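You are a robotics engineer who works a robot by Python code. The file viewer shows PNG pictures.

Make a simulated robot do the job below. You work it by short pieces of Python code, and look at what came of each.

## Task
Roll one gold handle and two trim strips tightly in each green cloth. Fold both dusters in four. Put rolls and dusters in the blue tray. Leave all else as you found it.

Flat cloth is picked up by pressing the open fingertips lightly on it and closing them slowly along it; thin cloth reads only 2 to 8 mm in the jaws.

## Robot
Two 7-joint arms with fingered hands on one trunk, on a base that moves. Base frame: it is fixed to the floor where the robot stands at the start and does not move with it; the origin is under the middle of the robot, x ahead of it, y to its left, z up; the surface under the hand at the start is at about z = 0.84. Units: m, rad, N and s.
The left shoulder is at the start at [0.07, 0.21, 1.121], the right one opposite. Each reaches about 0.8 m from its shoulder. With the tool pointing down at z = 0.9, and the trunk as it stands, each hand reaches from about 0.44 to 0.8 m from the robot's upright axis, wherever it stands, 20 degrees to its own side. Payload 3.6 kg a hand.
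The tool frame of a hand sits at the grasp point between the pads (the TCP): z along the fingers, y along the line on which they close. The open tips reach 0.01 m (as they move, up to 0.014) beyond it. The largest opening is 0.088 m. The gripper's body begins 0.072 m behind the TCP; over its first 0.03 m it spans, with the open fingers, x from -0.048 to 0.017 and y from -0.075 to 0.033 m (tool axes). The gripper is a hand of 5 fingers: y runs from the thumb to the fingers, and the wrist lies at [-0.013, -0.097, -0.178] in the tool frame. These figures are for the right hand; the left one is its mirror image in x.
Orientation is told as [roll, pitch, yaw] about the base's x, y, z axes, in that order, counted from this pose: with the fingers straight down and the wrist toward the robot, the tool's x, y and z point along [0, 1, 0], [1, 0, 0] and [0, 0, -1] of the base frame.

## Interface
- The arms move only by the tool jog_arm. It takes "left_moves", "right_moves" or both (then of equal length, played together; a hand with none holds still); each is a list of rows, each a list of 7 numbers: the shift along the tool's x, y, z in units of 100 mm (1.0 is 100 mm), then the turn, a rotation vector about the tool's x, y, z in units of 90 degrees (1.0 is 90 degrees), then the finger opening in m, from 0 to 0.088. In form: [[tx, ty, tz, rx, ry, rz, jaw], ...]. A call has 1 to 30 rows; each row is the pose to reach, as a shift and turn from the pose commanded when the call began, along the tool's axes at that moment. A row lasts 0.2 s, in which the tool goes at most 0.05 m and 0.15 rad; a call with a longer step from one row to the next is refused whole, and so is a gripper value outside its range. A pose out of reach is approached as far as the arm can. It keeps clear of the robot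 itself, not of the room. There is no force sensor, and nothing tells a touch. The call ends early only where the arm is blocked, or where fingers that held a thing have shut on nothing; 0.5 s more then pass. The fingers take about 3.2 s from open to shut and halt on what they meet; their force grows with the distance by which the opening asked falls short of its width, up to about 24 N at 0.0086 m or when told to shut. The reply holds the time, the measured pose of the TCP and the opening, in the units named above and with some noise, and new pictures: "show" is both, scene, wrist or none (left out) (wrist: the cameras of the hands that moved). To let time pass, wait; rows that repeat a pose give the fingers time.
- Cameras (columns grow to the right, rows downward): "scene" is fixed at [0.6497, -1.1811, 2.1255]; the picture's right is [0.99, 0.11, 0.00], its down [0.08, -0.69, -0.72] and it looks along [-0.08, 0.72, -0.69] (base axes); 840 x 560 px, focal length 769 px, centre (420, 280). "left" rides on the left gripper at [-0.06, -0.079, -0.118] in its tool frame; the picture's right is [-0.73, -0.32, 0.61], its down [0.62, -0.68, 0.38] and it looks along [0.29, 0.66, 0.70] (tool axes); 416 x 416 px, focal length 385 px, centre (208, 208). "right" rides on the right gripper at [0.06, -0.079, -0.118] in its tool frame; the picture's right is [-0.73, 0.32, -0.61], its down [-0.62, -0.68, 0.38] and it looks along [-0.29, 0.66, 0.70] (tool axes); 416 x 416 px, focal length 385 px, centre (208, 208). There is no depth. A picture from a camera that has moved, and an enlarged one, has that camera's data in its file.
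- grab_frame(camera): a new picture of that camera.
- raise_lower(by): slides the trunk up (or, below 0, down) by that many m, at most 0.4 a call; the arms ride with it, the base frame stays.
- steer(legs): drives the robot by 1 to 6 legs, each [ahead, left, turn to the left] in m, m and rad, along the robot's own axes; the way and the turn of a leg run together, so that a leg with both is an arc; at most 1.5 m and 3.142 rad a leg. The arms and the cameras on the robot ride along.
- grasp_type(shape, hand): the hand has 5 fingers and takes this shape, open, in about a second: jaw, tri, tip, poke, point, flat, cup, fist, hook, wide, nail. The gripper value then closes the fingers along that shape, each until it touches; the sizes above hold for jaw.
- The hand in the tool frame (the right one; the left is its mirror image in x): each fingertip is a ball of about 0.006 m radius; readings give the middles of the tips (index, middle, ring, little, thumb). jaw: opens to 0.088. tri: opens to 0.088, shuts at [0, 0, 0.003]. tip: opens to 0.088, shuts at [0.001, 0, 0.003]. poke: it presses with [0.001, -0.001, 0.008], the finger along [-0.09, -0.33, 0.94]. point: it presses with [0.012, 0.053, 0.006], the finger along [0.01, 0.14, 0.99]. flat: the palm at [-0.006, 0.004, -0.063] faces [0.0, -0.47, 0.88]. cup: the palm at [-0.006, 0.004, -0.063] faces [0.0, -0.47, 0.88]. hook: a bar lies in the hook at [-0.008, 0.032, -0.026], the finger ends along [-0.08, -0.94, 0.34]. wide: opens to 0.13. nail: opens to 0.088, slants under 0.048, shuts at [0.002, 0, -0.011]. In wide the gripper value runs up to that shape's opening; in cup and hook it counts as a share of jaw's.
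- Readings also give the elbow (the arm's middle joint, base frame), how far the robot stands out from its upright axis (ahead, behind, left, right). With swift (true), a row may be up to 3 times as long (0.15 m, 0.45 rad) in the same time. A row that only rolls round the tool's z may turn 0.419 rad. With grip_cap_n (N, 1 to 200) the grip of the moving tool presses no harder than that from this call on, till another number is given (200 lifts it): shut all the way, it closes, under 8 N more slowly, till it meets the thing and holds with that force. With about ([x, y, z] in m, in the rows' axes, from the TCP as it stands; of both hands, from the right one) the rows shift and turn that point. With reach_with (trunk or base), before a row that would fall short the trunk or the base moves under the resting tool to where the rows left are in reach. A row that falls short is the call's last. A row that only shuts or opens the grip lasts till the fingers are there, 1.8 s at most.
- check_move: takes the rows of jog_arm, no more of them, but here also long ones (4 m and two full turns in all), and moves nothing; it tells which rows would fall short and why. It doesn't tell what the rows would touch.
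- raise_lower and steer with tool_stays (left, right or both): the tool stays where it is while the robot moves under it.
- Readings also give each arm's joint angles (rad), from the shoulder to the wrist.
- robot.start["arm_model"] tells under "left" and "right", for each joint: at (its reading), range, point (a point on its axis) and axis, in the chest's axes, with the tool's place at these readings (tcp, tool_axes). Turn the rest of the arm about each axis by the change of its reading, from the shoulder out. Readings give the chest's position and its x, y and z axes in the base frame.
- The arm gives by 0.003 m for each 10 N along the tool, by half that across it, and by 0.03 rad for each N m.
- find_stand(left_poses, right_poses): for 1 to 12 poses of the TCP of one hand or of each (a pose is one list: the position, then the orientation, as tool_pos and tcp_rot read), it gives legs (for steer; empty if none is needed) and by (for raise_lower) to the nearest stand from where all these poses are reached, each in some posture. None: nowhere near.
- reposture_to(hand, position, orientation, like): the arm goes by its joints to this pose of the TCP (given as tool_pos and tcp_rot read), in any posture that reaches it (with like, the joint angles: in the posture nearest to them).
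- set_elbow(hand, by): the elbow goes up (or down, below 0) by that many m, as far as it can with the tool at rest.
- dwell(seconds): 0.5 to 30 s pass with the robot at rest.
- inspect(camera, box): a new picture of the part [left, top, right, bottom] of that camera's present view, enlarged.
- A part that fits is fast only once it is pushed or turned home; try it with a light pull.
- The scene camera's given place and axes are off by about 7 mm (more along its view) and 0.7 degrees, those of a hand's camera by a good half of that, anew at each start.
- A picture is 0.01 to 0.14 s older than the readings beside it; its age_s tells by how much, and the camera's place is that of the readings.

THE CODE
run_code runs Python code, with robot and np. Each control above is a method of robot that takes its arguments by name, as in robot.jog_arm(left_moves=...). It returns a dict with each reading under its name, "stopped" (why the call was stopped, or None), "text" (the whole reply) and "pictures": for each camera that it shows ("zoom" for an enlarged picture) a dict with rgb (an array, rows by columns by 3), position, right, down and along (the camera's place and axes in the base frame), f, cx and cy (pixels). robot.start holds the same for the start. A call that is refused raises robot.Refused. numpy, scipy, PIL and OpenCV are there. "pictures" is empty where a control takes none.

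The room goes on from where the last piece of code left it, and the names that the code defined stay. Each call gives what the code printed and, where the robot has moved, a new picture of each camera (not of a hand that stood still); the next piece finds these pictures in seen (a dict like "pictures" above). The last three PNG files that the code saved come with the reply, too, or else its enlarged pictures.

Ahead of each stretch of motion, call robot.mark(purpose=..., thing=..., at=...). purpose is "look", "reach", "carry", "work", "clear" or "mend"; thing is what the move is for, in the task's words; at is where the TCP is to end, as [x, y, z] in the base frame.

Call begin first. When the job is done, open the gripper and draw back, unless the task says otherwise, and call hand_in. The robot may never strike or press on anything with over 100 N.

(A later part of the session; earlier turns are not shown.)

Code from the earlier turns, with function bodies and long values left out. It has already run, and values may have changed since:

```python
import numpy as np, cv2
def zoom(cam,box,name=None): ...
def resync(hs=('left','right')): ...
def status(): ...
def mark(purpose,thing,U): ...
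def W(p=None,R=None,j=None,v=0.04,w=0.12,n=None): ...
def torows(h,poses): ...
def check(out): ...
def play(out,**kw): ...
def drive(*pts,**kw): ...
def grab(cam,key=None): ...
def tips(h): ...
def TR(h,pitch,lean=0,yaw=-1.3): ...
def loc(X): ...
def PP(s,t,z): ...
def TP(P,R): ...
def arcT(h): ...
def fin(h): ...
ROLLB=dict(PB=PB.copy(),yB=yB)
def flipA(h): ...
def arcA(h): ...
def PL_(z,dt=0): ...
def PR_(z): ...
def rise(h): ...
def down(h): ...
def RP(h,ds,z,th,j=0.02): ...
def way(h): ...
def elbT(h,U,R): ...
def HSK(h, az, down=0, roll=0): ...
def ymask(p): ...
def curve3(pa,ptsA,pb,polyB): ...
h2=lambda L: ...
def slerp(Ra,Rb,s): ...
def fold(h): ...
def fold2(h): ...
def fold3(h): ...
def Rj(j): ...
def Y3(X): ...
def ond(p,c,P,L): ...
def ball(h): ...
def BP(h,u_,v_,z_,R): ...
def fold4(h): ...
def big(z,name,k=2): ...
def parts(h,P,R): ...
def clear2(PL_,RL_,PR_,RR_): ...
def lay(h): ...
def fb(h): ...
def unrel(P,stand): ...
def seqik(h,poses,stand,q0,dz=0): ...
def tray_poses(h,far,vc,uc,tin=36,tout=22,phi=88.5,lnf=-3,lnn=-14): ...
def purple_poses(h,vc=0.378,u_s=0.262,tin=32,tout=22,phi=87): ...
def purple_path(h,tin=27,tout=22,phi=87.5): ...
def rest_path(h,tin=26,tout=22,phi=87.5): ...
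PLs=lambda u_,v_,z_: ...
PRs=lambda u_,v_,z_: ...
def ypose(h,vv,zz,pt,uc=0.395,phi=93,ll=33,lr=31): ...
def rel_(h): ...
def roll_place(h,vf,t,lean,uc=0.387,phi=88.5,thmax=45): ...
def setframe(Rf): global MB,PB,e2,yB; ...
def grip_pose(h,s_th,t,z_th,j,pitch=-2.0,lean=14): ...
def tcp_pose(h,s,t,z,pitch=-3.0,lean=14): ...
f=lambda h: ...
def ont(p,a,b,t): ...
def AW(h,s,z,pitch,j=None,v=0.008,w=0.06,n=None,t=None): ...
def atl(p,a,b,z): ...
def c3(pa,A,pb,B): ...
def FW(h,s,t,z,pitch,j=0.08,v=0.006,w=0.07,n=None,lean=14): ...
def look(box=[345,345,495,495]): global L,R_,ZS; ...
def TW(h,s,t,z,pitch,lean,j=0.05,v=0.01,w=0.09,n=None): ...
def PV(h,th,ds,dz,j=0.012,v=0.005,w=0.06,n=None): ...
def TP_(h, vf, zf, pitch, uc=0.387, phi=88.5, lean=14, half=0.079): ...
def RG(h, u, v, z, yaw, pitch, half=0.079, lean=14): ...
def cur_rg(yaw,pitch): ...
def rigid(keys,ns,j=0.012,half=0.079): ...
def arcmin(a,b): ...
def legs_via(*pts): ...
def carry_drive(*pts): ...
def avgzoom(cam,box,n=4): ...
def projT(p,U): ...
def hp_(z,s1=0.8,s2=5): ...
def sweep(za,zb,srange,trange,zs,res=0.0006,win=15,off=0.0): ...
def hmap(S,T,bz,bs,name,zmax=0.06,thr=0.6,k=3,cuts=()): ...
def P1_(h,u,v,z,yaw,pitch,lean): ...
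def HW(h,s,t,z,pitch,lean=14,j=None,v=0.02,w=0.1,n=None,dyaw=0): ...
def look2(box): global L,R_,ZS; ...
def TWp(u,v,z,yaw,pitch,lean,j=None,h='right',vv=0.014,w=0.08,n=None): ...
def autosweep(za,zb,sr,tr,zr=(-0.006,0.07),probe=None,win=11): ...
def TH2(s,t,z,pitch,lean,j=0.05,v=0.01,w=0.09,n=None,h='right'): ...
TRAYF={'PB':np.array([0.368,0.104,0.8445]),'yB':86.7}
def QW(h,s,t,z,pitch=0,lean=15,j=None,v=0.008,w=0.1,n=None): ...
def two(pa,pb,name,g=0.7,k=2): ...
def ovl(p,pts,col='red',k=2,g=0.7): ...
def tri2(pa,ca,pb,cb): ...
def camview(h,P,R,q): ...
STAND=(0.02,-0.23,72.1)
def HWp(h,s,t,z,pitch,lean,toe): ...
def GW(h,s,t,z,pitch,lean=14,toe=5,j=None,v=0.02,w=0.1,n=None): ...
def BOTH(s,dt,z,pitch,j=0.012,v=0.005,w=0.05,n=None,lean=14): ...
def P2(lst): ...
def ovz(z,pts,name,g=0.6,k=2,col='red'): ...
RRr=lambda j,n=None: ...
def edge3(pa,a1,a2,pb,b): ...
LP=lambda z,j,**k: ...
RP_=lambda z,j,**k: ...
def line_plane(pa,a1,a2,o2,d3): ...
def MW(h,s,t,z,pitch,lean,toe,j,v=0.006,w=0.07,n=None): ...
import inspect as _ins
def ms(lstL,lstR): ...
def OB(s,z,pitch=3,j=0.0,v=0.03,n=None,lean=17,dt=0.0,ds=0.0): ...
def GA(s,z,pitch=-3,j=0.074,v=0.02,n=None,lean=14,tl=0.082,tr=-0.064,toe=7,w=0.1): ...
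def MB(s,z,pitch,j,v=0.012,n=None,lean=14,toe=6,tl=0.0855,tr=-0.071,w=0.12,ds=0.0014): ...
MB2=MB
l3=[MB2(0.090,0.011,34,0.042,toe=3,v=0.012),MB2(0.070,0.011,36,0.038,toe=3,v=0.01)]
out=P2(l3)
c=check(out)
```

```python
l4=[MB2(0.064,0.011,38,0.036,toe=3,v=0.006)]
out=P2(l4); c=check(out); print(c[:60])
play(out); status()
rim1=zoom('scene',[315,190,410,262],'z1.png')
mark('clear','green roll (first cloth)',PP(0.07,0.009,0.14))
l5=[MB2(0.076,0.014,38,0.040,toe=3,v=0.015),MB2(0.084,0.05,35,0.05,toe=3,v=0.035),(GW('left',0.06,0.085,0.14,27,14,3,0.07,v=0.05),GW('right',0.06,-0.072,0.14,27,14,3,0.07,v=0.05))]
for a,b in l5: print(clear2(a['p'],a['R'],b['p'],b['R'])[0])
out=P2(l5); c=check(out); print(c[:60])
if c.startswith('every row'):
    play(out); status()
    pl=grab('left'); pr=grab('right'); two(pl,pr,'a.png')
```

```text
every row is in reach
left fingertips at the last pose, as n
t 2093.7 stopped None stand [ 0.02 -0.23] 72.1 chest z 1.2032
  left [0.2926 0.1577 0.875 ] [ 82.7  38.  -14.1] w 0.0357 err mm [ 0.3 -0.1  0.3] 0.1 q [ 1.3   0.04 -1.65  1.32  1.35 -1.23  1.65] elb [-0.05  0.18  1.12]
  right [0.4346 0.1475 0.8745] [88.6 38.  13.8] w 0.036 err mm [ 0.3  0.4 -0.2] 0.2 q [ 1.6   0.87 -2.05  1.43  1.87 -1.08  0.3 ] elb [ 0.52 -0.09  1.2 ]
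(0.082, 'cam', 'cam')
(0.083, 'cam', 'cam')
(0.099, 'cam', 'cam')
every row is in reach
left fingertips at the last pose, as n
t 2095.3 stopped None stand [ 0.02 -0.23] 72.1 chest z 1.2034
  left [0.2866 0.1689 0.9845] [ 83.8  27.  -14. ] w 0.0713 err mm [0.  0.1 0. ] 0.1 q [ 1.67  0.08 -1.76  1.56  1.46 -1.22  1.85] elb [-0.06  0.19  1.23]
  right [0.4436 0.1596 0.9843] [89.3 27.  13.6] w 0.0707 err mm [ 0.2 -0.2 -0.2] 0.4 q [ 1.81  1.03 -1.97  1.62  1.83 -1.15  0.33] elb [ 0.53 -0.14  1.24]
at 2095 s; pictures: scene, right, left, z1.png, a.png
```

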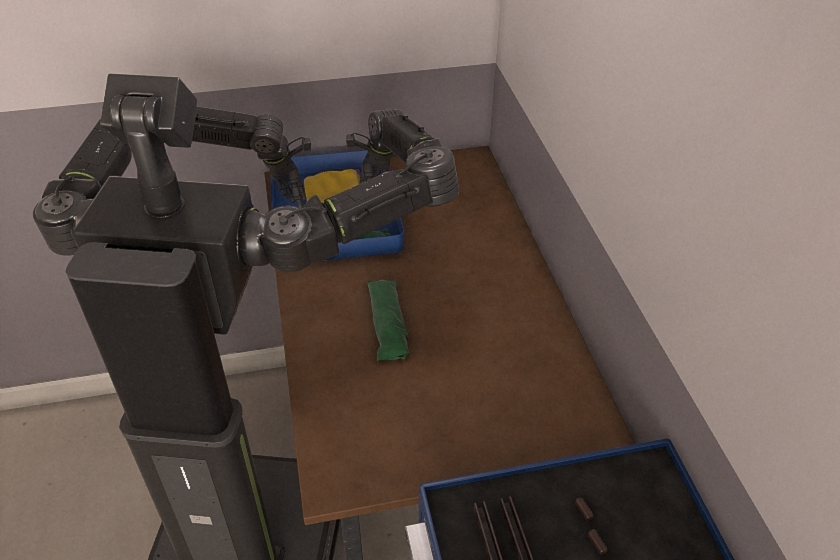

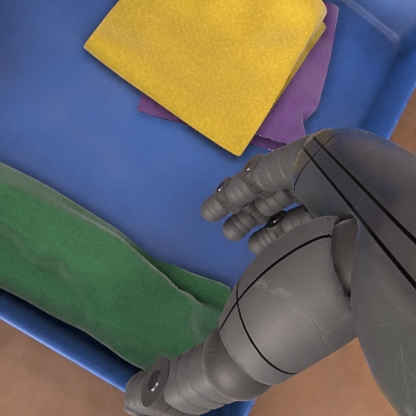

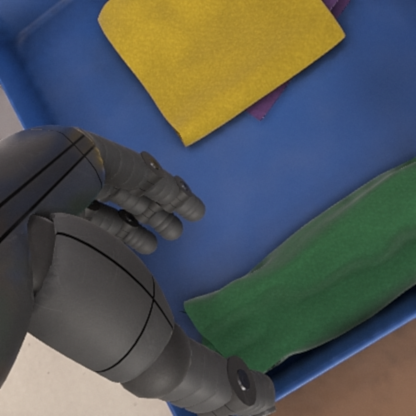

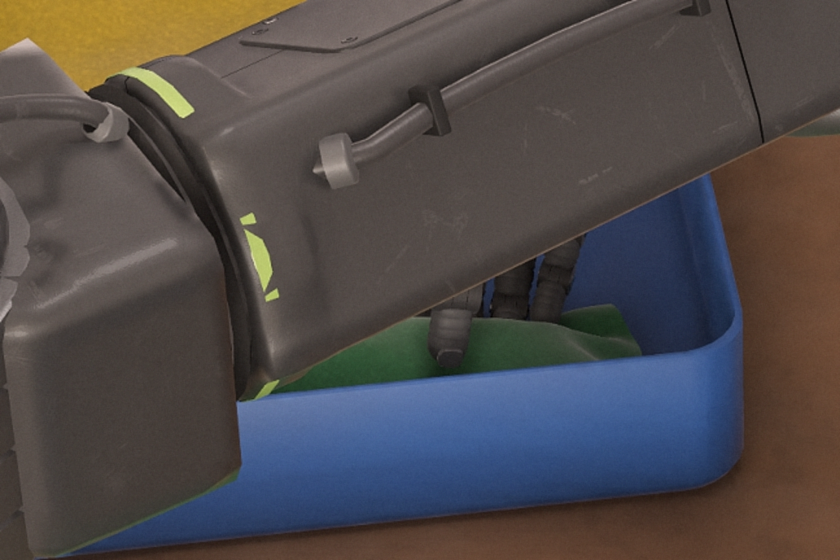

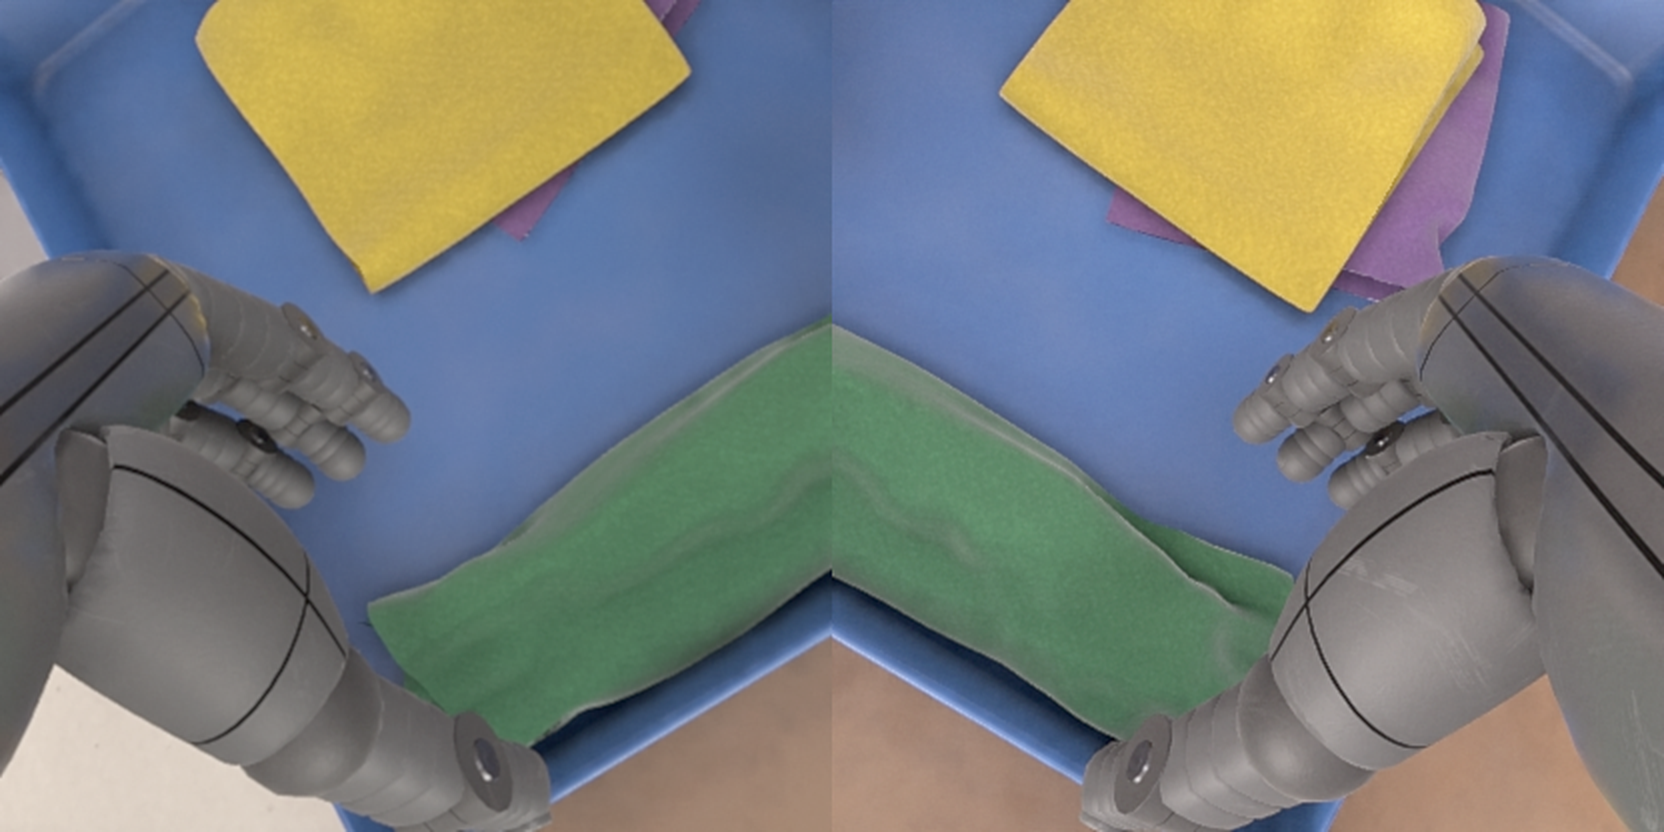

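```python
ms([('front',(370,605),0.012),('front',(490,550),0.015),('front',(600,455),0.015),('front',(720,375),0.015),('front',(830,320),0.006),('rear',(540,740),0.012),('rear',(700,660),0.012),('rear',(830,572),0.012),('yellow',(373,291),0.005),('yellow',(689,72),0.005),('purple',(523,238),0.002)],[('front',(836,327),0.015),('front',(1070,463),0.012),('front',(1220,600),0.02),('tail',(1290,575),0.003),('rear',(836,578),0.01),('rear',(1020,672),0.01)])
print(ROLLB); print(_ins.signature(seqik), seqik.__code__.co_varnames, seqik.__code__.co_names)
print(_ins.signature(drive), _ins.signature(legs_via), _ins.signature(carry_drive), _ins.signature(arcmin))
zb_=zoom('scene',[330,262,450,372],'z1.png')
```

```text
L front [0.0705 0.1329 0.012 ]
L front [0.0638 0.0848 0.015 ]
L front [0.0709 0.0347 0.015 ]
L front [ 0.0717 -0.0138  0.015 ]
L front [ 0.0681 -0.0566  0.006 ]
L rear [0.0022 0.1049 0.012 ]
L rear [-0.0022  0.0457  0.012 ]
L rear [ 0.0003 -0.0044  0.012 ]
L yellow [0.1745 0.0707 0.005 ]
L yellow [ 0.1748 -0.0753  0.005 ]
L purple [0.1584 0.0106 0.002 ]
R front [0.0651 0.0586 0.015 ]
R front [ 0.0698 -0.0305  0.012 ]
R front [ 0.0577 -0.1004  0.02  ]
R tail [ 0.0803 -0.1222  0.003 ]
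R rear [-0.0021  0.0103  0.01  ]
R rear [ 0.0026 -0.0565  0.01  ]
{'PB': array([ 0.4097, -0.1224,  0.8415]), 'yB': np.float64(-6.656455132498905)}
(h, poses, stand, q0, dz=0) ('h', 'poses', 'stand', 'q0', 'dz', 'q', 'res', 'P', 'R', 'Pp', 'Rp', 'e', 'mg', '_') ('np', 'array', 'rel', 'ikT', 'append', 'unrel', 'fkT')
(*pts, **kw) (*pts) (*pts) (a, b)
at 2095 s; pictures: z1.png
```

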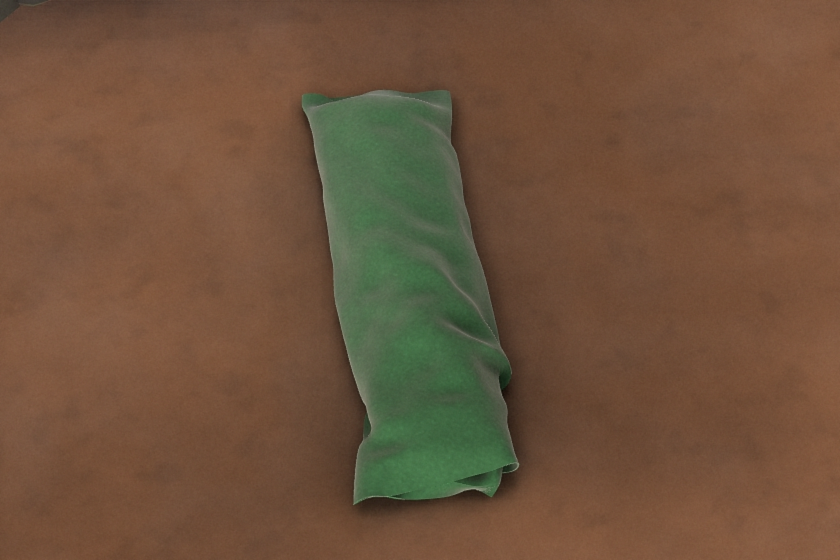

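```python
ZT=0.839
def FP(h,c,yaw,dt,z,pitch,lean,toe):
    a=np.radians(yaw); P=np.array([c[0]-np.sin(a)*dt,c[1]+np.cos(a)*dt,z])
    return P,TR(h,pitch,lean,yaw+(toe if h=='right' else -toe))
cB0=np.array([0.4097,-0.1224])+0.030*np.array([np.cos(np.radians(-6.66)),np.sin(np.radians(-6.66))])
cB1=PP(-0.085,0.005,0)[:2]
print(cB0,cB1)
qR=np.array([1.81,1.03,-1.97,1.62,1.83,-1.15,0.33]); qL=np.array([1.67,0.08,-1.76,1.56,1.46,-1.22,1.85])
def turnposes(lean=5,pitch=-2,toe=0):
    ps=[]
    for f in np.linspace(0,1,7):
        c=cB0+(cB1-cB0)*f**1.6
        ps.append(FP('right',c,-6.66+93.36*f,0.0,ZT+0.0115,pitch,lean,toe))
    return ps
ps=turnposes()
res=seqik('right',ps[::-1],STAND,qR,0)
print(type(res)); 
for x in (res if not isinstance(res,tuple) else res[0]): print(x)
```

```text
[ 0.4395 -0.1259] [0.3581 0.0194]
<class 'list'>
(np.float64(3.3706559058272466e-05), np.float64(0.10216291497940322), array([ 0.5448, -0.2826,  1.1626]), array([ 0.8752,  1.472 , -1.6627,  2.4111,  0.1937, -0.7158,  1.3085]))
(np.float64(0.0019269809389867484), np.float64(0.020000000000000018), array([ 0.5413, -0.3064,  1.1769]), array([ 0.6129,  1.5597, -1.5192,  2.4933, -0.0244, -0.8766,  1.6456]))
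(np.float64(0.03393391707412302), np.float64(0.020000000000000018), array([ 0.5395, -0.3158,  1.1885]), array([ 0.4358,  1.6089, -1.4509,  2.4933, -0.1393, -1.0636,  1.9288]))
(np.float64(0.053471969203224834), np.float64(0.020000000000000018), array([ 0.5389, -0.3182,  1.1922]), array([ 0.3433,  1.6238, -1.4319,  2.4933, -0.154 , -1.2564,  2.1592]))
(np.float64(0.0486269426587265), np.float64(0.020000000000000018), array([ 0.5392, -0.3167,  1.1871]), array([ 0.3041,  1.6072, -1.4175,  2.4933, -0.0854, -1.3937,  2.3577]))
(np.float64(0.042090012886974865), np.float64(0.020000000000000018), array([ 0.5396, -0.3124,  1.1764]), array([ 0.2569,  1.5693, -1.3437,  2.4933,  0.0505, -1.3937,  2.5429]))
(np.float64(0.09275888145450159), np.float64(0.020000000000000018), array([ 0.5399, -0.3049,  1.1615]), array([ 0.3017,  1.5138, -1.3009,  2.4933,  0.2476, -1.3937,  2.7223]))
at 2095 s; pictures: none, as the robot has not moved
```

```python
import time
cB2=PP(0.125,0.005,0)[:2]
def pathB(h,toe,lean=14,pitch=-2,dt=0.072):
    d_=dt if h=='left' else -dt
    ps=[FP(h,cB2,86.7,d_,0.8445+0.013,pitch,lean,toe),FP(h,PP(0.06,0.005,0)[:2],86.7,d_,0.8445+0.08,pitch+4,lean,toe),
        FP(h,PP(-0.06,0.0,0)[:2],70,d_,0.8445+0.08,pitch+4,lean,toe),FP(h,(0.41,-0.05),35,d_,ZT+0.03,pitch,lean,toe),FP(h,cB0,-6.66,d_,ZT+0.0115,pitch,lean,toe)]
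    return ps
def evalst(st,dz,toeL=10,toeR=6):
    o=[]
    for h,q,toe in (('left',np.array([1.32,0.04,-1.88,1.5,0.56,-1.2,2.0]),toeL),('right',np.array([1.42,1.02,-1.95,1.55,1.68,-0.34,0.12]),toeR)):
        r=seqik(h,pathB(h,toe),st,q,dz)
        o.append((max(x[0] for x in r),min(x[1] for x in r),r))
    return o
t0=time.time()
resS=[]
for u in (-0.12,-0.06,0.0):
    for v in (-0.28,-0.2,-0.12):
        if np.hypot(u-0.23,v+0.54)<0.375: continue
        for hd in (25,40,55):
            o=evalst((u,v,hd),0)
            resS.append(((u,v,hd),round(o[0][0],4),round(o[0][1],2),round(o[1][0],4),round(o[1][1],2)))
            if time.time()-t0>100: break
for x in sorted(resS,key=lambda x:(max(x[1],x[3])>0.002,-min(x[2],x[4])))[:14]: print(x)
print(time.time()-t0)
```

```text
((-0.06, -0.12, 40), np.float64(0.0001), np.float64(0.02), np.float64(0.0), np.float64(0.12))
((-0.12, -0.28, 25), np.float64(0.0), np.float64(0.11), np.float64(0.1836), np.float64(0.16))
((-0.06, -0.2, 40), np.float64(0.0001), np.float64(0.08), np.float64(0.0077), np.float64(0.15))
((-0.12, -0.2, 25), np.float64(0.0001), np.float64(0.06), np.float64(0.1187), np.float64(0.19))
((-0.06, -0.28, 25), np.float64(0.0001), np.float64(0.05), np.float64(0.1469), np.float64(0.05))
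((-0.12, -0.28, 40), np.float64(0.0023), np.float64(0.02), np.float64(1.3905), np.float64(0.02))
((-0.12, -0.28, 55), np.float64(0.2191), np.float64(0.02), np.float64(1.3589), np.float64(0.02))
((-0.12, -0.2, 40), np.float64(0.0002), np.float64(0.02), np.float64(1.3785), np.float64(0.02))
((-0.12, -0.2, 55), np.float64(0.304), np.float64(0.02), np.float64(0.0), np.float64(0.22))
((-0.12, -0.12, 25), np.float64(0.0037), np.float64(0.02), np.float64(0.0552), np.float64(0.23))
((-0.12, -0.12, 40), np.float64(0.085), np.float64(0.02), np.float64(0.0), np.float64(0.29))
((-0.12, -0.12, 55), np.float64(0.3123), np.float64(0.02), np.float64(0.0), np.float64(0.25))
((-0.06, -0.28, 40), np.float64(0.0), np.float64(0.14), np.float64(0.0817), np.float64(0.02))
((-0.06, -0.28, 55), np.float64(0.0684), np.float64(0.02), np.float64(1.4025), np.float64(0.02))
3.6834185123443604
at 2095 s; pictures: none, as the robot has not moved
```

```python
t0=time.time(); resS=[]
for u in (-0.08,-0.05,-0.02):
    for v in (-0.22,-0.18,-0.14):
        if np.hypot(u-0.23,v+0.54)<0.375: continue
        for hd in (32,37,42):
            for dz in (-0.08,-0.04,0.0,0.04):
                o=evalst((u,v,hd),dz,toeL=12,toeR=4)
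                resS.append(((u,v,hd),dz,round(float(o[0][0]),4),round(float(o[0][1]),2),round(float(o[1][0]),4),round(float(o[1][1]),2)))
best=sorted(resS,key=lambda x:(max(x[2],x[4])>0.001,-min(x[3],x[5])))
for x in best[:16]: print(x)
print(time.time()-t0)
o=evalst(best[0][0],best[0][1],toeL=12,toeR=4)
for k in (0,1):
    for x in o[k][2]: print(round(x[0],4),round(x[1],2),np.round(x[2],2),np.round(x[3],2))
print([ (j['range']) for j in robot.start['arm_model']['left']['joints']] if 'joints' in robot.start['arm_model']['left'] else robot.start['arm_model']['left'].keys())
```

```text
((-0.08, -0.18, 42), 0.0, 0.0001, 0.1, 0.0, 0.17)
((-0.08, -0.18, 37), -0.04, 0.0001, 0.08, 0.0009, 0.12)
((-0.08, -0.18, 42), -0.04, 0.0, 0.1, 0.0001, 0.08)
((-0.05, -0.18, 42), 0.0, 0.0001, 0.07, 0.0001, 0.09)
((-0.08, -0.14, 42), -0.04, 0.0001, 0.08, 0.0001, 0.06)
((-0.08, -0.14, 42), 0.0, 0.0001, 0.06, 0.0, 0.16)
((-0.05, -0.18, 42), 0.04, 0.0001, 0.06, 0.0, 0.2)
((-0.08, -0.18, 37), -0.08, 0.0001, 0.09, 0.0001, 0.05)
((-0.08, -0.14, 37), -0.04, 0.0001, 0.05, 0.0, 0.1)
((-0.05, -0.18, 37), 0.0, 0.0001, 0.05, 0.0001, 0.13)
((-0.08, -0.14, 32), -0.08, 0.0001, 0.04, 0.0001, 0.07)
((-0.08, -0.14, 37), 0.0, 0.0001, 0.04, 0.0, 0.19)
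((-0.08, -0.14, 42), 0.04, 0.0001, 0.04, 0.0, 0.26)
((-0.08, -0.14, 37), -0.08, 0.0001, 0.07, 0.0001, 0.03)
((-0.08, -0.14, 37), 0.04, 0.0001, 0.03, 0.0001, 0.29)
((-0.05, -0.22, 42), -0.04, 0.0, 0.12, 0.0001, 0.03)
15.103714942932129
0.0 0.1 [-0.01  0.28  1.14] [ 1.39  0.4  -1.92  1.68  0.6  -1.32  2.26]
0.0001 0.11 [0.02 0.26 1.24] [ 1.73  0.26 -2.09  1.86  0.93 -1.31  2.47]
0.0 0.14 [0.06 0.23 1.24] [ 1.74  0.1  -2.08  1.95  0.88 -1.28  2.46]
0.0 0.4 [0.05 0.22 1.11] [ 1.29  0.1  -1.8   1.64  0.56 -1.01  1.64]
0.0 0.16 [0.1  0.12 1.09] [ 1.16 -0.24 -1.6   0.88  1.42 -0.67  0.07]
0.0 0.47 [ 0.34 -0.11  1.1 ] [ 1.2   0.15 -1.3   0.5   1.84 -0.91 -0.72]
0.0 0.44 [ 0.4  -0.21  1.12] [ 1.27  0.51 -1.37  1.13  1.72 -0.97 -0.3 ]
0.0 0.62 [ 0.41 -0.37  1.14] [ 1.2   1.04 -1.43  1.8   1.46 -0.8   0.22]
0.0 0.4 [ 0.36 -0.48  1.16] [ 0.88  1.43 -1.42  2.11  0.59 -0.6   1.28]
0.0 0.17 [ 0.34 -0.5   1.17] [ 0.66  1.51 -1.43  2.34  0.14 -1.15  2.21]
dict_keys(['at', 'range', 'point', 'axis', 'slides', 'tcp', 'tool_axes'])
at 2095 s; pictures: none, as the robot has not moved
```

```python
STB=(-0.08,-0.18,42.0)
print(arcmin(STAND,STB), legs_via(STB))
mark('reach','green roll (second cloth)',np.array([cB0[0],cB0[1],ZT+0.012]))
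r=drive(STB); status()
```

```text
0.37443290453698114 [[-0.012034695645959954, 0.11238567360399716, -0.5250758025434306]]
t 2097.3 stopped None stand [-0.082 -0.176] 41.8 chest z 1.2034
  left [0.3519 0.0315 0.9846] [ 53.6  27.1 -13.9] w 0.0713 err mm [0. 0. 0.] 0.0 q [ 1.67  0.08 -1.76  1.55  1.46 -1.22  1.85] elb [0.06 0.23 1.23]
  right [ 0.483  -0.0551  0.984 ] [59.2 27.1 13.7] w 0.0707 err mm [0. 0. 0.] 0.0 q [ 1.81  1.03 -1.97  1.62  1.84 -1.15  0.33] elb [ 0.41 -0.36  1.24]
at 2097 s; pictures: scene, right, left
```

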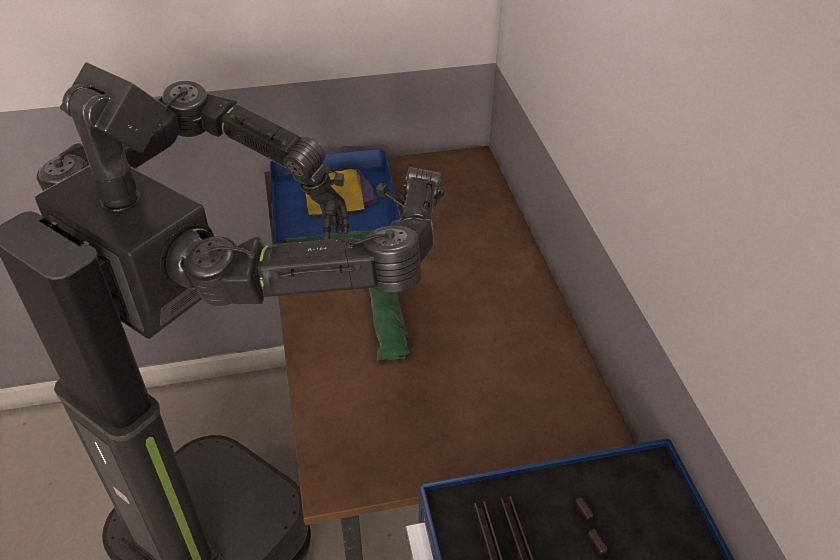

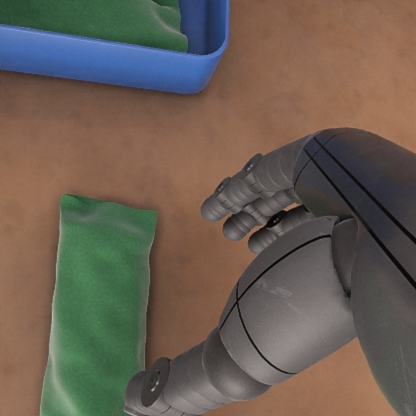

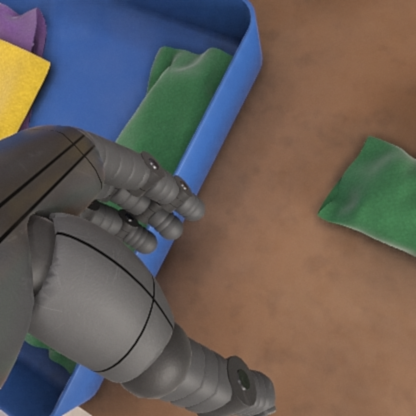

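```python
resync()
def BB(c,yaw,z,pitch=-2,j=None,v=0.04,w=0.2,n=None,lean=14,tl=0.072,tr=-0.072,toeL=12,toeR=4):
    return (W(*FP('left',c,yaw,tl,z,pitch,lean,toeL),j,v=v,w=w,n=n),W(*FP('right',c,yaw,tr,z,pitch,lean,toeR),j,v=v,w=w,n=n))
lst=[BB((0.428,-0.075),27,0.962,20,0.074,v=0.06,w=0.3,toeL=6),BB(cB0,-6.66,0.935,12,0.078,v=0.06,w=0.3,toeL=9)]
for a,b in lst: print(clear2(a['p'],a['R'],b['p'],b['R'])[0])
out=P2(lst); c=check(out); print(c[:300])
if c.startswith('every row'):
    play(out); status()
    pl=grab('left'); pr=grab('right'); two(pl,pr,'a.png')
```

```text
(0.09, 'cam', 'cam')
(0.097, 'cam', 'cam')
every row is in reach
left fingertips at the last pose, as now bent (base frame): [[0.481, 0.087, 0.925], [0.48, 0.1, 0.921], [0.48, 0.115, 0.921], [0.479, 0.129, 0.93], [0.4, 0.088, 0.941]]
right fingertips at the last pose, as now bent (base frame): [[0.508, -0.034, 0.924], [0.511, -0.047, 0.921],
Traceback (most recent call last):
  File "code765", line 8, in <module>
    play(out); status()
    ~~~~^^^^^
  File "code13", line 53, in play
    r=upd(robot.jog_arm(**{h+'_moves':torows(h,out[h][i:i+sz]) for h in out},**kw))
          ~~~~~~~~~~~~~^^^^^^^^^^^^^^^^^^^^^^^^^^^^^^^^^^^^^^^^^^^^^^^^^^^^^^^^^^^
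Refused: row 1 steps farther than a row can; nothing moved
at 2097 s; pictures: scene
```

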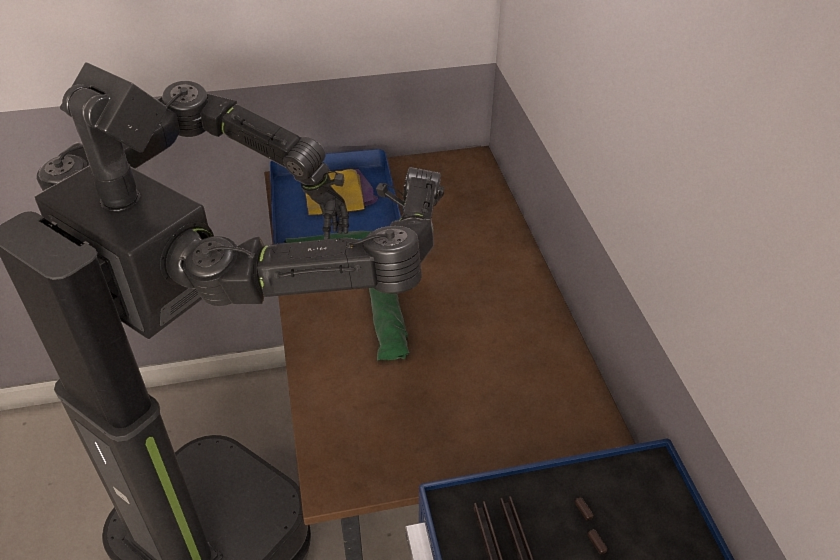

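```python
lst=[BB((0.428,-0.075),27,0.962,20,0.074,v=0.035,w=0.11,toeL=6),BB(cB0,-6.66,0.935,12,0.078,v=0.035,w=0.11,toeL=9)]
out=P2(lst); c=check(out); print(c[:60])
if c.startswith('every row'):
    play(out); status()
    pl=grab('left'); pr=grab('right'); two(pl,pr,'a.png')
```

```text
every row is in reach
left fingertips at the last pose, as n
t 2100.3 stopped None stand [-0.082 -0.176] 41.8 chest z 1.2028
  left [ 0.4473 -0.0543  0.9353] [-15.7  12.1 -14.2] w 0.079 err mm [-0.6  0.   0.3] 0.2 q [ 1.35 -0.35 -1.52  0.78  1.49 -1.05  0.19] elb [0.12 0.1  1.14]
  right [ 0.4306 -0.1968  0.9357] [-2.6 12.1 14. ] w 0.0781 err mm [-0.5  0.6  0.7] 0.1 q [ 1.77  1.71 -2.08  2.41  0.85 -1.18  1.75] elb [ 0.31 -0.53  1.19]
at 2100 s; pictures: scene, right, left, a.png
```

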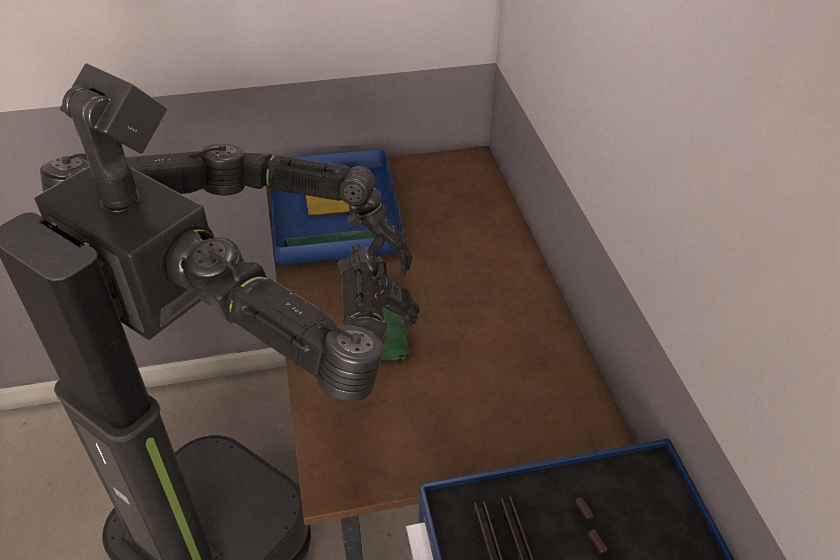

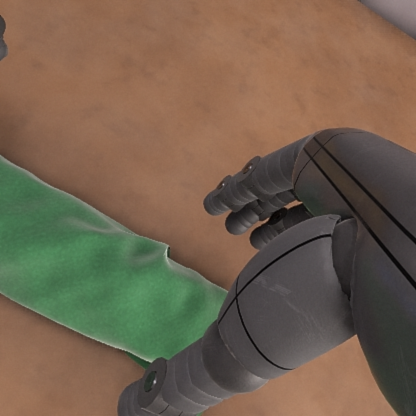

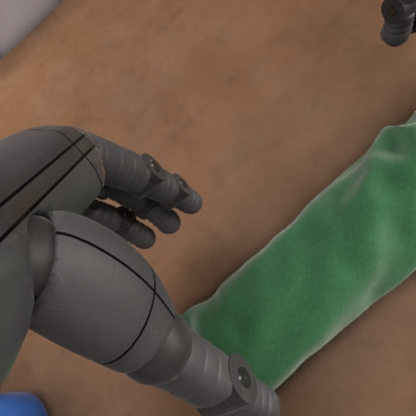

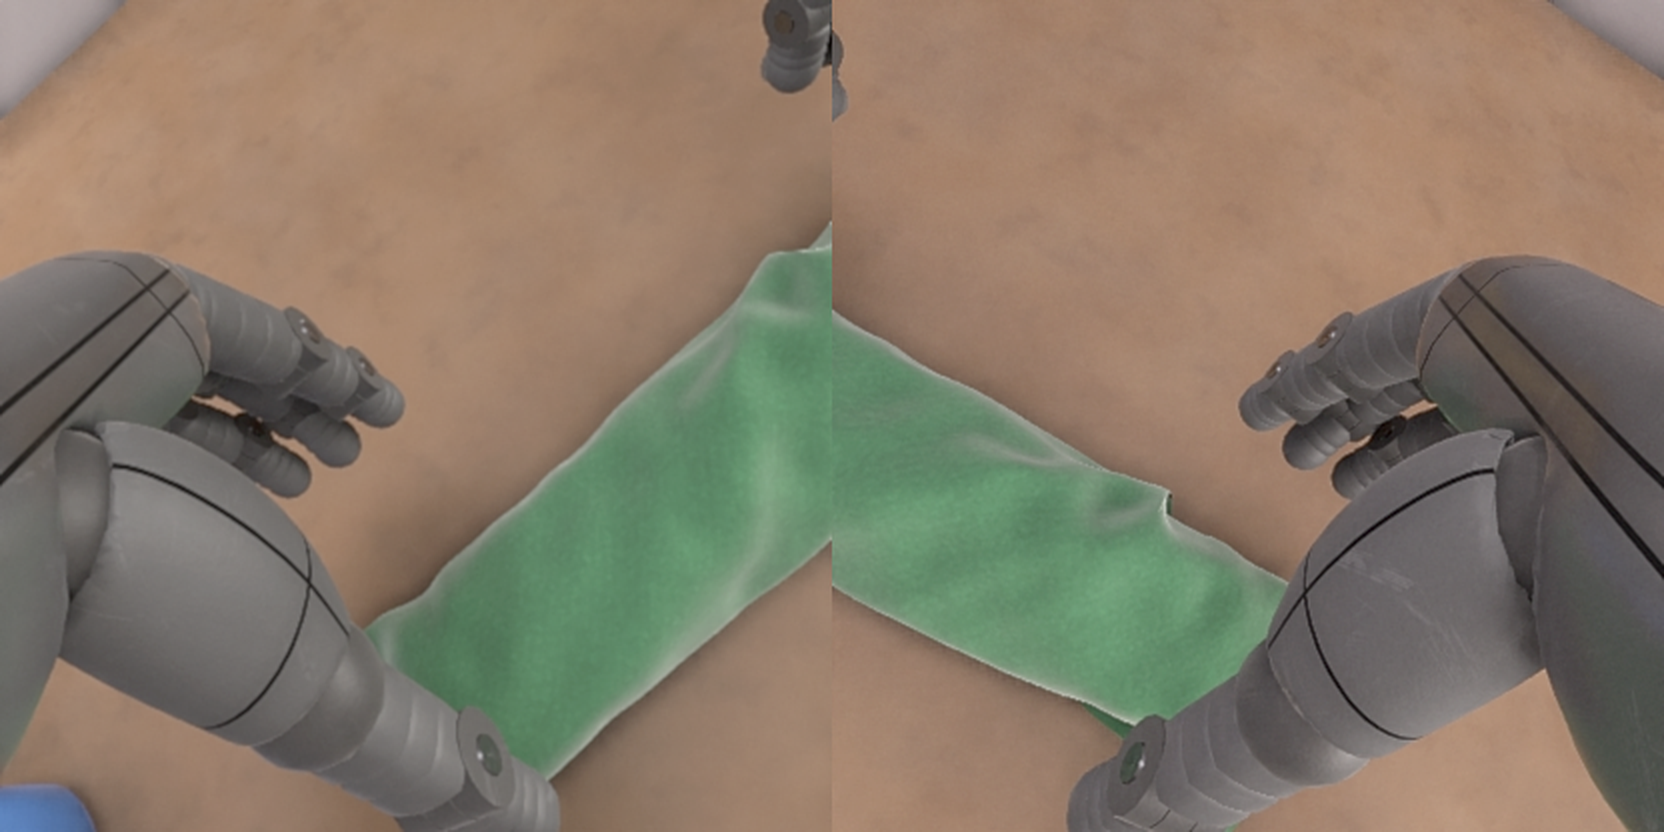

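```python
FB0={'PB':np.array([cB0[0],cB0[1],ZT]),'yB':-6.66}
setframe(FB0)
ms([('front',(430,590),0.012),('front',(560,465),0.012),('front',(700,335),0.012),('front',(370,630),0.008),('rear',(555,775),0.012),('rear',(700,650),0.012),('rear',(830,542),0.012)],
   [('front',(836,315),0.012),('front',(980,392),0.012),('front',(1170,495),0.012),('front',(1285,580),0.012),('rear',(836,590),0.012),('rear',(980,665),0.012),('rear',(1130,720),0.015),('tail',(1120,735),0.002)])
za=avgzoom('left',[196,130,416,350],3); zb=avgzoom('right',[0,150,220,370],3)
r=autosweep(za,zb,(-0.045,0.045),(-0.08,0.08),zr=(-0.004,0.05))
hmap(*r,'b.png',zmax=0.04,thr=0.5,k=4,cuts=(0.035,0.012,-0.012,-0.035))
setframe(TRAYF)
cT=lambda s,t=0.005: PP(s,t,0)[:2]
ZF=0.8445
pathW=[BB(cB0,-6.66,ZT+0.012,-2),BB(cB0,-6.66,ZT+0.03,-2),BB((0.43,-0.10),12,ZT+0.03,0),BB((0.41,-0.06),35,ZT+0.04,0),BB((0.385,-0.01),58,ZF+0.06,2),BB(cT(-0.05,0.0),76,ZF+0.085,4),BB(cT(0.01),86.7,ZF+0.088,5),BB(cT(0.065),86.7,ZF+0.075,4),BB(cT(0.11),86.7,ZF+0.045,1),BB(cT(0.128),86.7,ZF+0.0135,-1)]
setframe(FB0)
rows={h:torows(h,[(w[i]['p'],w[i]['R'],0.05) for w in pathW]) for i,h in enumerate(('left','right'))}
r=robot.check_move(left_moves=rows['left'],right_moves=rows['right']); print(r['text'][:1500])
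```

```text
L front [0.0242 0.0865 0.012 ]
L front [0.0298 0.0318 0.012 ]
L front [ 0.0346 -0.0266  0.012 ]
L front [0.0275 0.1099 0.008 ]
L rear [-0.0372  0.0863  0.012 ]
L rear [-0.0348  0.0358  0.012 ]
L rear [-0.0334 -0.0086  0.012 ]
R front [0.0264 0.0518 0.012 ]
R front [0.0317 0.0054 0.012 ]
R front [ 0.0388 -0.0602  0.012 ]
R front [ 0.0369 -0.1057  0.012 ]
R rear [-0.0355 -0.0007  0.012 ]
R rear [-0.0319 -0.0425  0.012 ]
R rear [-0.0234 -0.0847  0.015 ]
R tail [-0.0265 -0.0865  0.002 ]
match [ 0.4233 -0.0012]
every row is in reach
left fingertips at the last pose, as now bent (base frame): [[0.21, 0.364, 0.857], [0.196, 0.363, 0.852], [0.182, 0.362, 0.853], [0.167, 0.36, 0.863], [0.211, 0.273, 0.854]]
right fingertips at the last pose, as now bent (base frame): [[0.327, 0.397, 0.857], [0.34, 0.402, 0.853], [0.353, 0.406, 0.853], [0.369, 0.411, 0.864], [0.362, 0.313, 0.856]]
at 2100 s; pictures: scene, b.png
```

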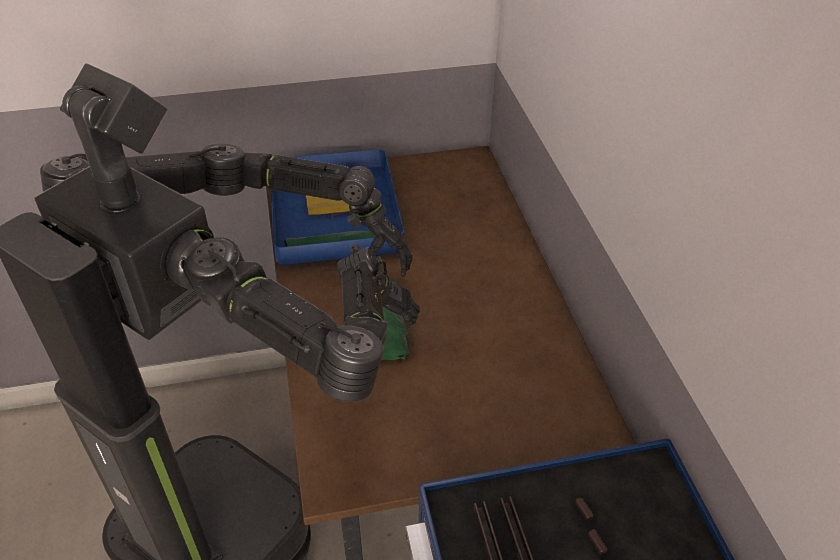

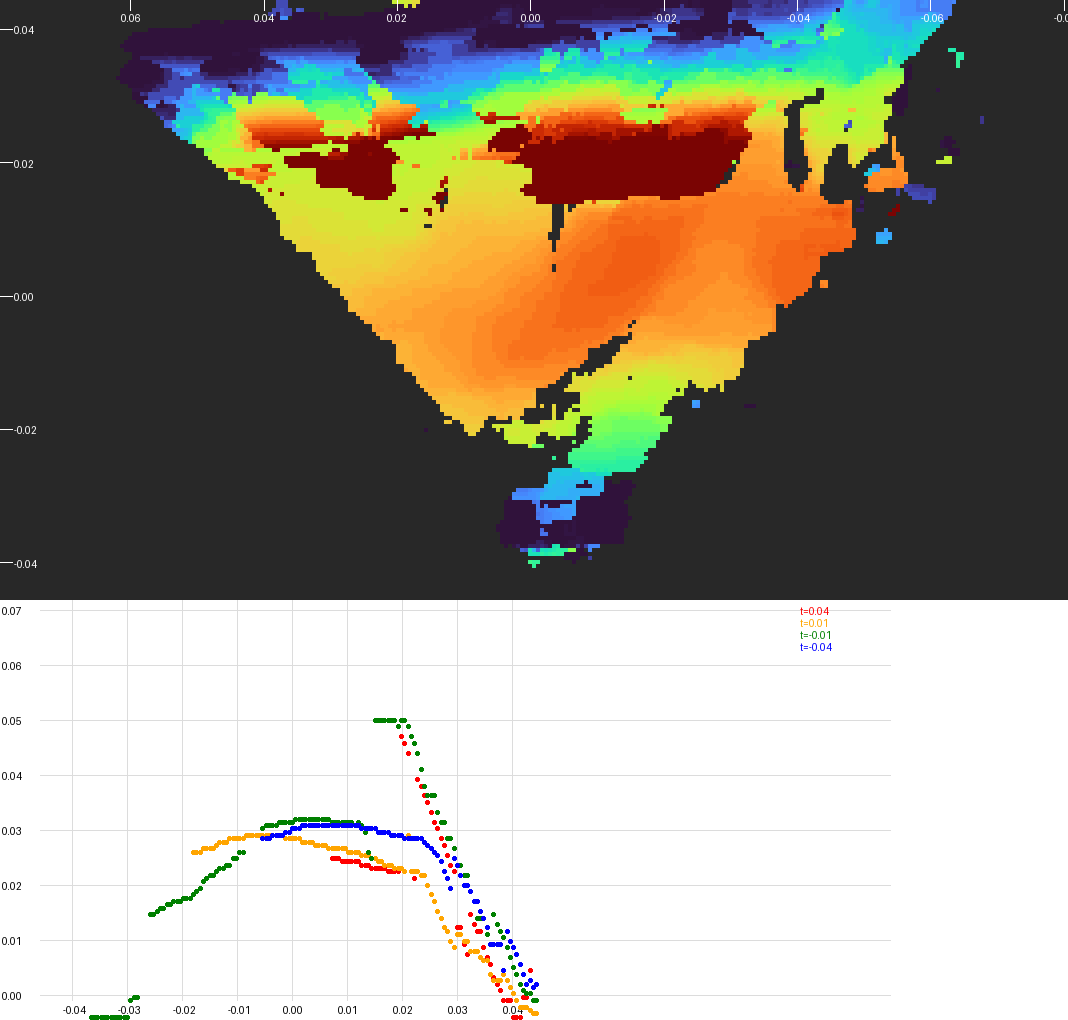

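```python
cBg=PP(-0.0005,0.010,0)[:2]; yBg=-2.5
mark('reach','green roll (second cloth)',np.array([cBg[0],cBg[1],ZT+0.012]))
kw=dict(tl=0.071,tr=-0.071)
lst=[BB(cBg,yBg,ZT+0.048,1,0.085,v=0.025,w=0.08,**kw),BB(cBg,yBg,ZT+0.02,-2,0.085,v=0.014,w=0.06,**kw),BB(cBg,yBg,ZT+0.0122,-2.5,0.085,v=0.005,w=0.05,**kw)]
for a,b in lst: print(clear2(a['p'],a['R'],b['p'],b['R'])[0])
out=P2(lst); c=check(out); print(c[:60])
if c.startswith('every row'):
    play(out); status()
    FB1={'PB':np.array([cBg[0],cBg[1],ZT]),'yB':yBg}; setframe(FB1)
    for h in ('left','right'): print(np.round([loc(x) for x in tips(h)],4))
    pl=grab('left'); pr=grab('right'); two(pl,pr,'a.png')
else: print(c)
```

```text
(0.105, 'cam', 'cam')
(0.107, 'cam', 'cam')
(0.107, 'cam', 'cam')
every row is in reach
left fingertips at the last pose, as n
t 2102.2 stopped None stand [-0.082 -0.176] 41.8 chest z 1.2033
  left [ 0.4435 -0.0446  0.8518] [-14.5  -2.4 -13.9] w 0.0849 err mm [0.2 0.3 0.6] 0.1 q [ 1.17 -0.18 -1.63  1.    1.28 -0.65  0.28] elb [0.09 0.14 1.08]
  right [ 0.4368 -0.1863  0.8517] [ 1.4 -2.3 14. ] w 0.0849 err mm [-0.3  0.5  0.5] 0.2 q [ 1.39  1.5  -2.17  2.33  0.13 -1.09  2.21] elb [ 0.35 -0.49  1.18]
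[[ 0.0453  0.0561  0.0128]
 [ 0.0499  0.069   0.0089]
 [ 0.0519  0.0842  0.0084]
 [ 0.0537  0.099   0.0208]
 [-0.0482  0.0818  0.0085]]
[[ 0.0466 -0.0622  0.0125]
 [ 0.0491 -0.0766  0.0091]
 [ 0.0501 -0.0897  0.0078]
 [ 0.0465 -0.1055  0.0192]
 [-0.0492 -0.073   0.0091]]
at 2102 s; pictures: scene, right, left, a.png
```

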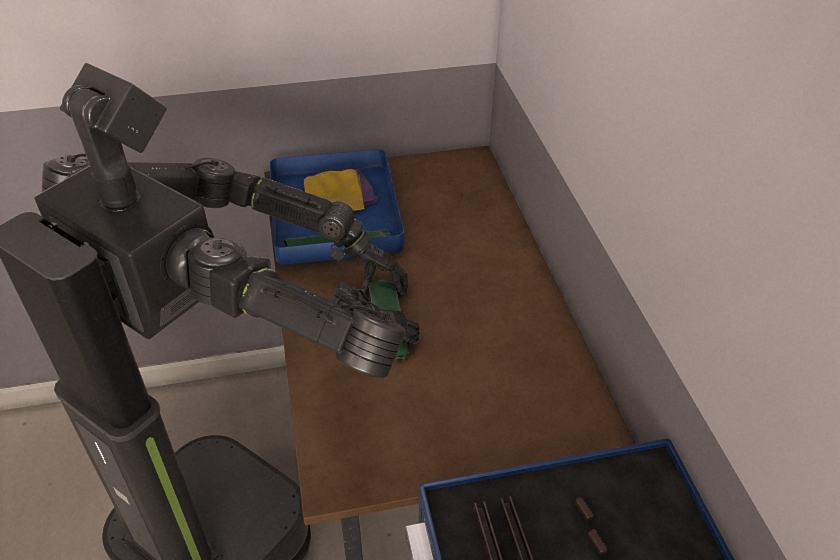

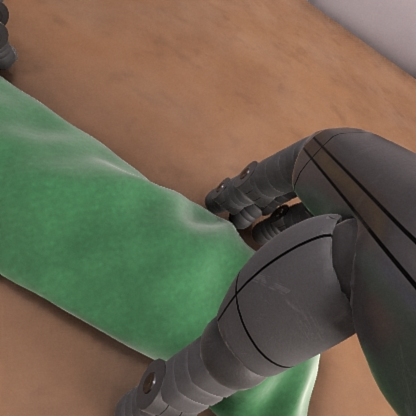

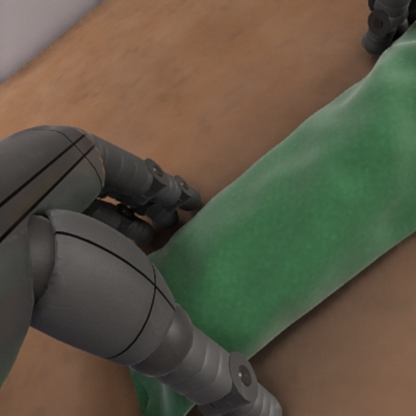

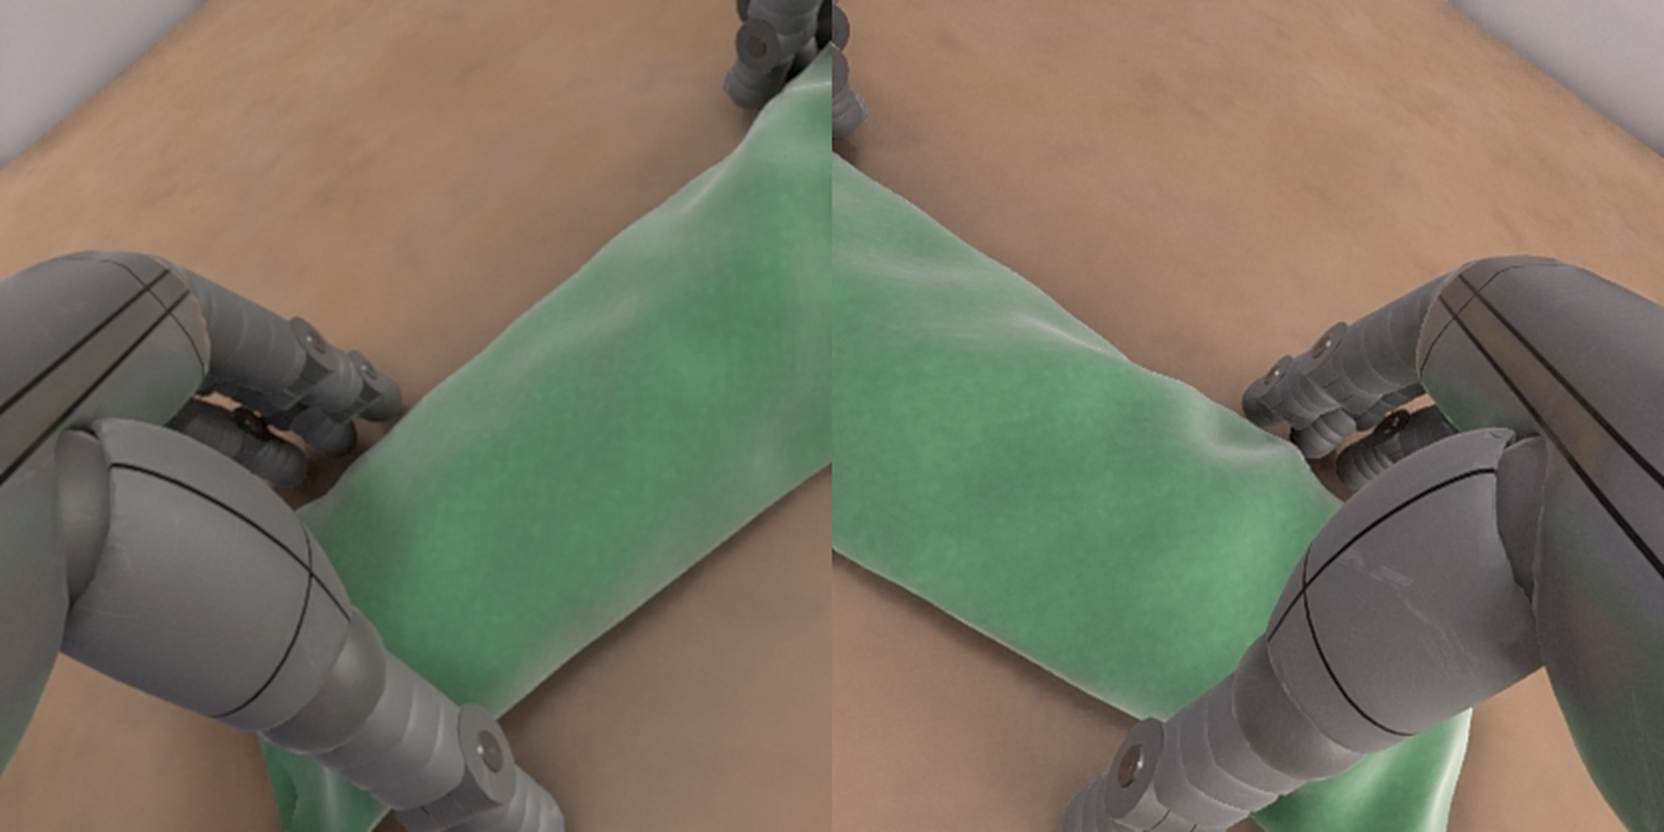

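```python
lst=[BB(cBg,yBg,ZT+0.0113,-2.5,0.064,n=4,**kw),BB(cBg,yBg,ZT+0.0113,-2.5,0.048,n=4,**kw),BB(cBg,yBg,ZT+0.0113,-2.5,0.0,n=8,**kw)]
out=P2(lst); c=check(out); print(c[:60])
play(out,grip_cap_n=10); status()
for h in ('left','right'): print(np.round([loc(x) for x in tips(h)],4))
pl=grab('left'); pr=grab('right'); two(pl,pr,'a.png')
```

```text
every row is in reach
left fingertips at the last pose, as n
t 2106.6 stopped None stand [-0.082 -0.176] 41.8 chest z 1.2033
  left [ 0.4433 -0.0449  0.852 ] [-14.4  -2.6 -13.9] w 0.0499 err mm [0.  0.1 1.7] 0.2 q [ 1.17 -0.18 -1.63  1.    1.28 -0.65  0.28] elb [0.09 0.14 1.08]
  right [ 0.4364 -0.1864  0.8518] [ 1.5 -2.4 13.9] w 0.0499 err mm [-0.7  0.4  1.5] 0.1 q [ 1.39  1.49 -2.17  2.33  0.13 -1.09  2.21] elb [ 0.35 -0.49  1.18]
[[ 0.033   0.0588  0.0125]
 [ 0.0333  0.073   0.0094]
 [ 0.0329  0.0862  0.0085]
 [ 0.0347  0.1011  0.0154]
 [-0.0292  0.0758  0.0088]]
[[ 0.0321 -0.0626  0.0111]
 [ 0.0324 -0.0771  0.0089]
 [ 0.0299 -0.0905  0.0073]
 [ 0.0321 -0.1064  0.0152]
 [-0.0294 -0.0708  0.0089]]
at 2107 s; pictures: scene, right, left, a.png
```

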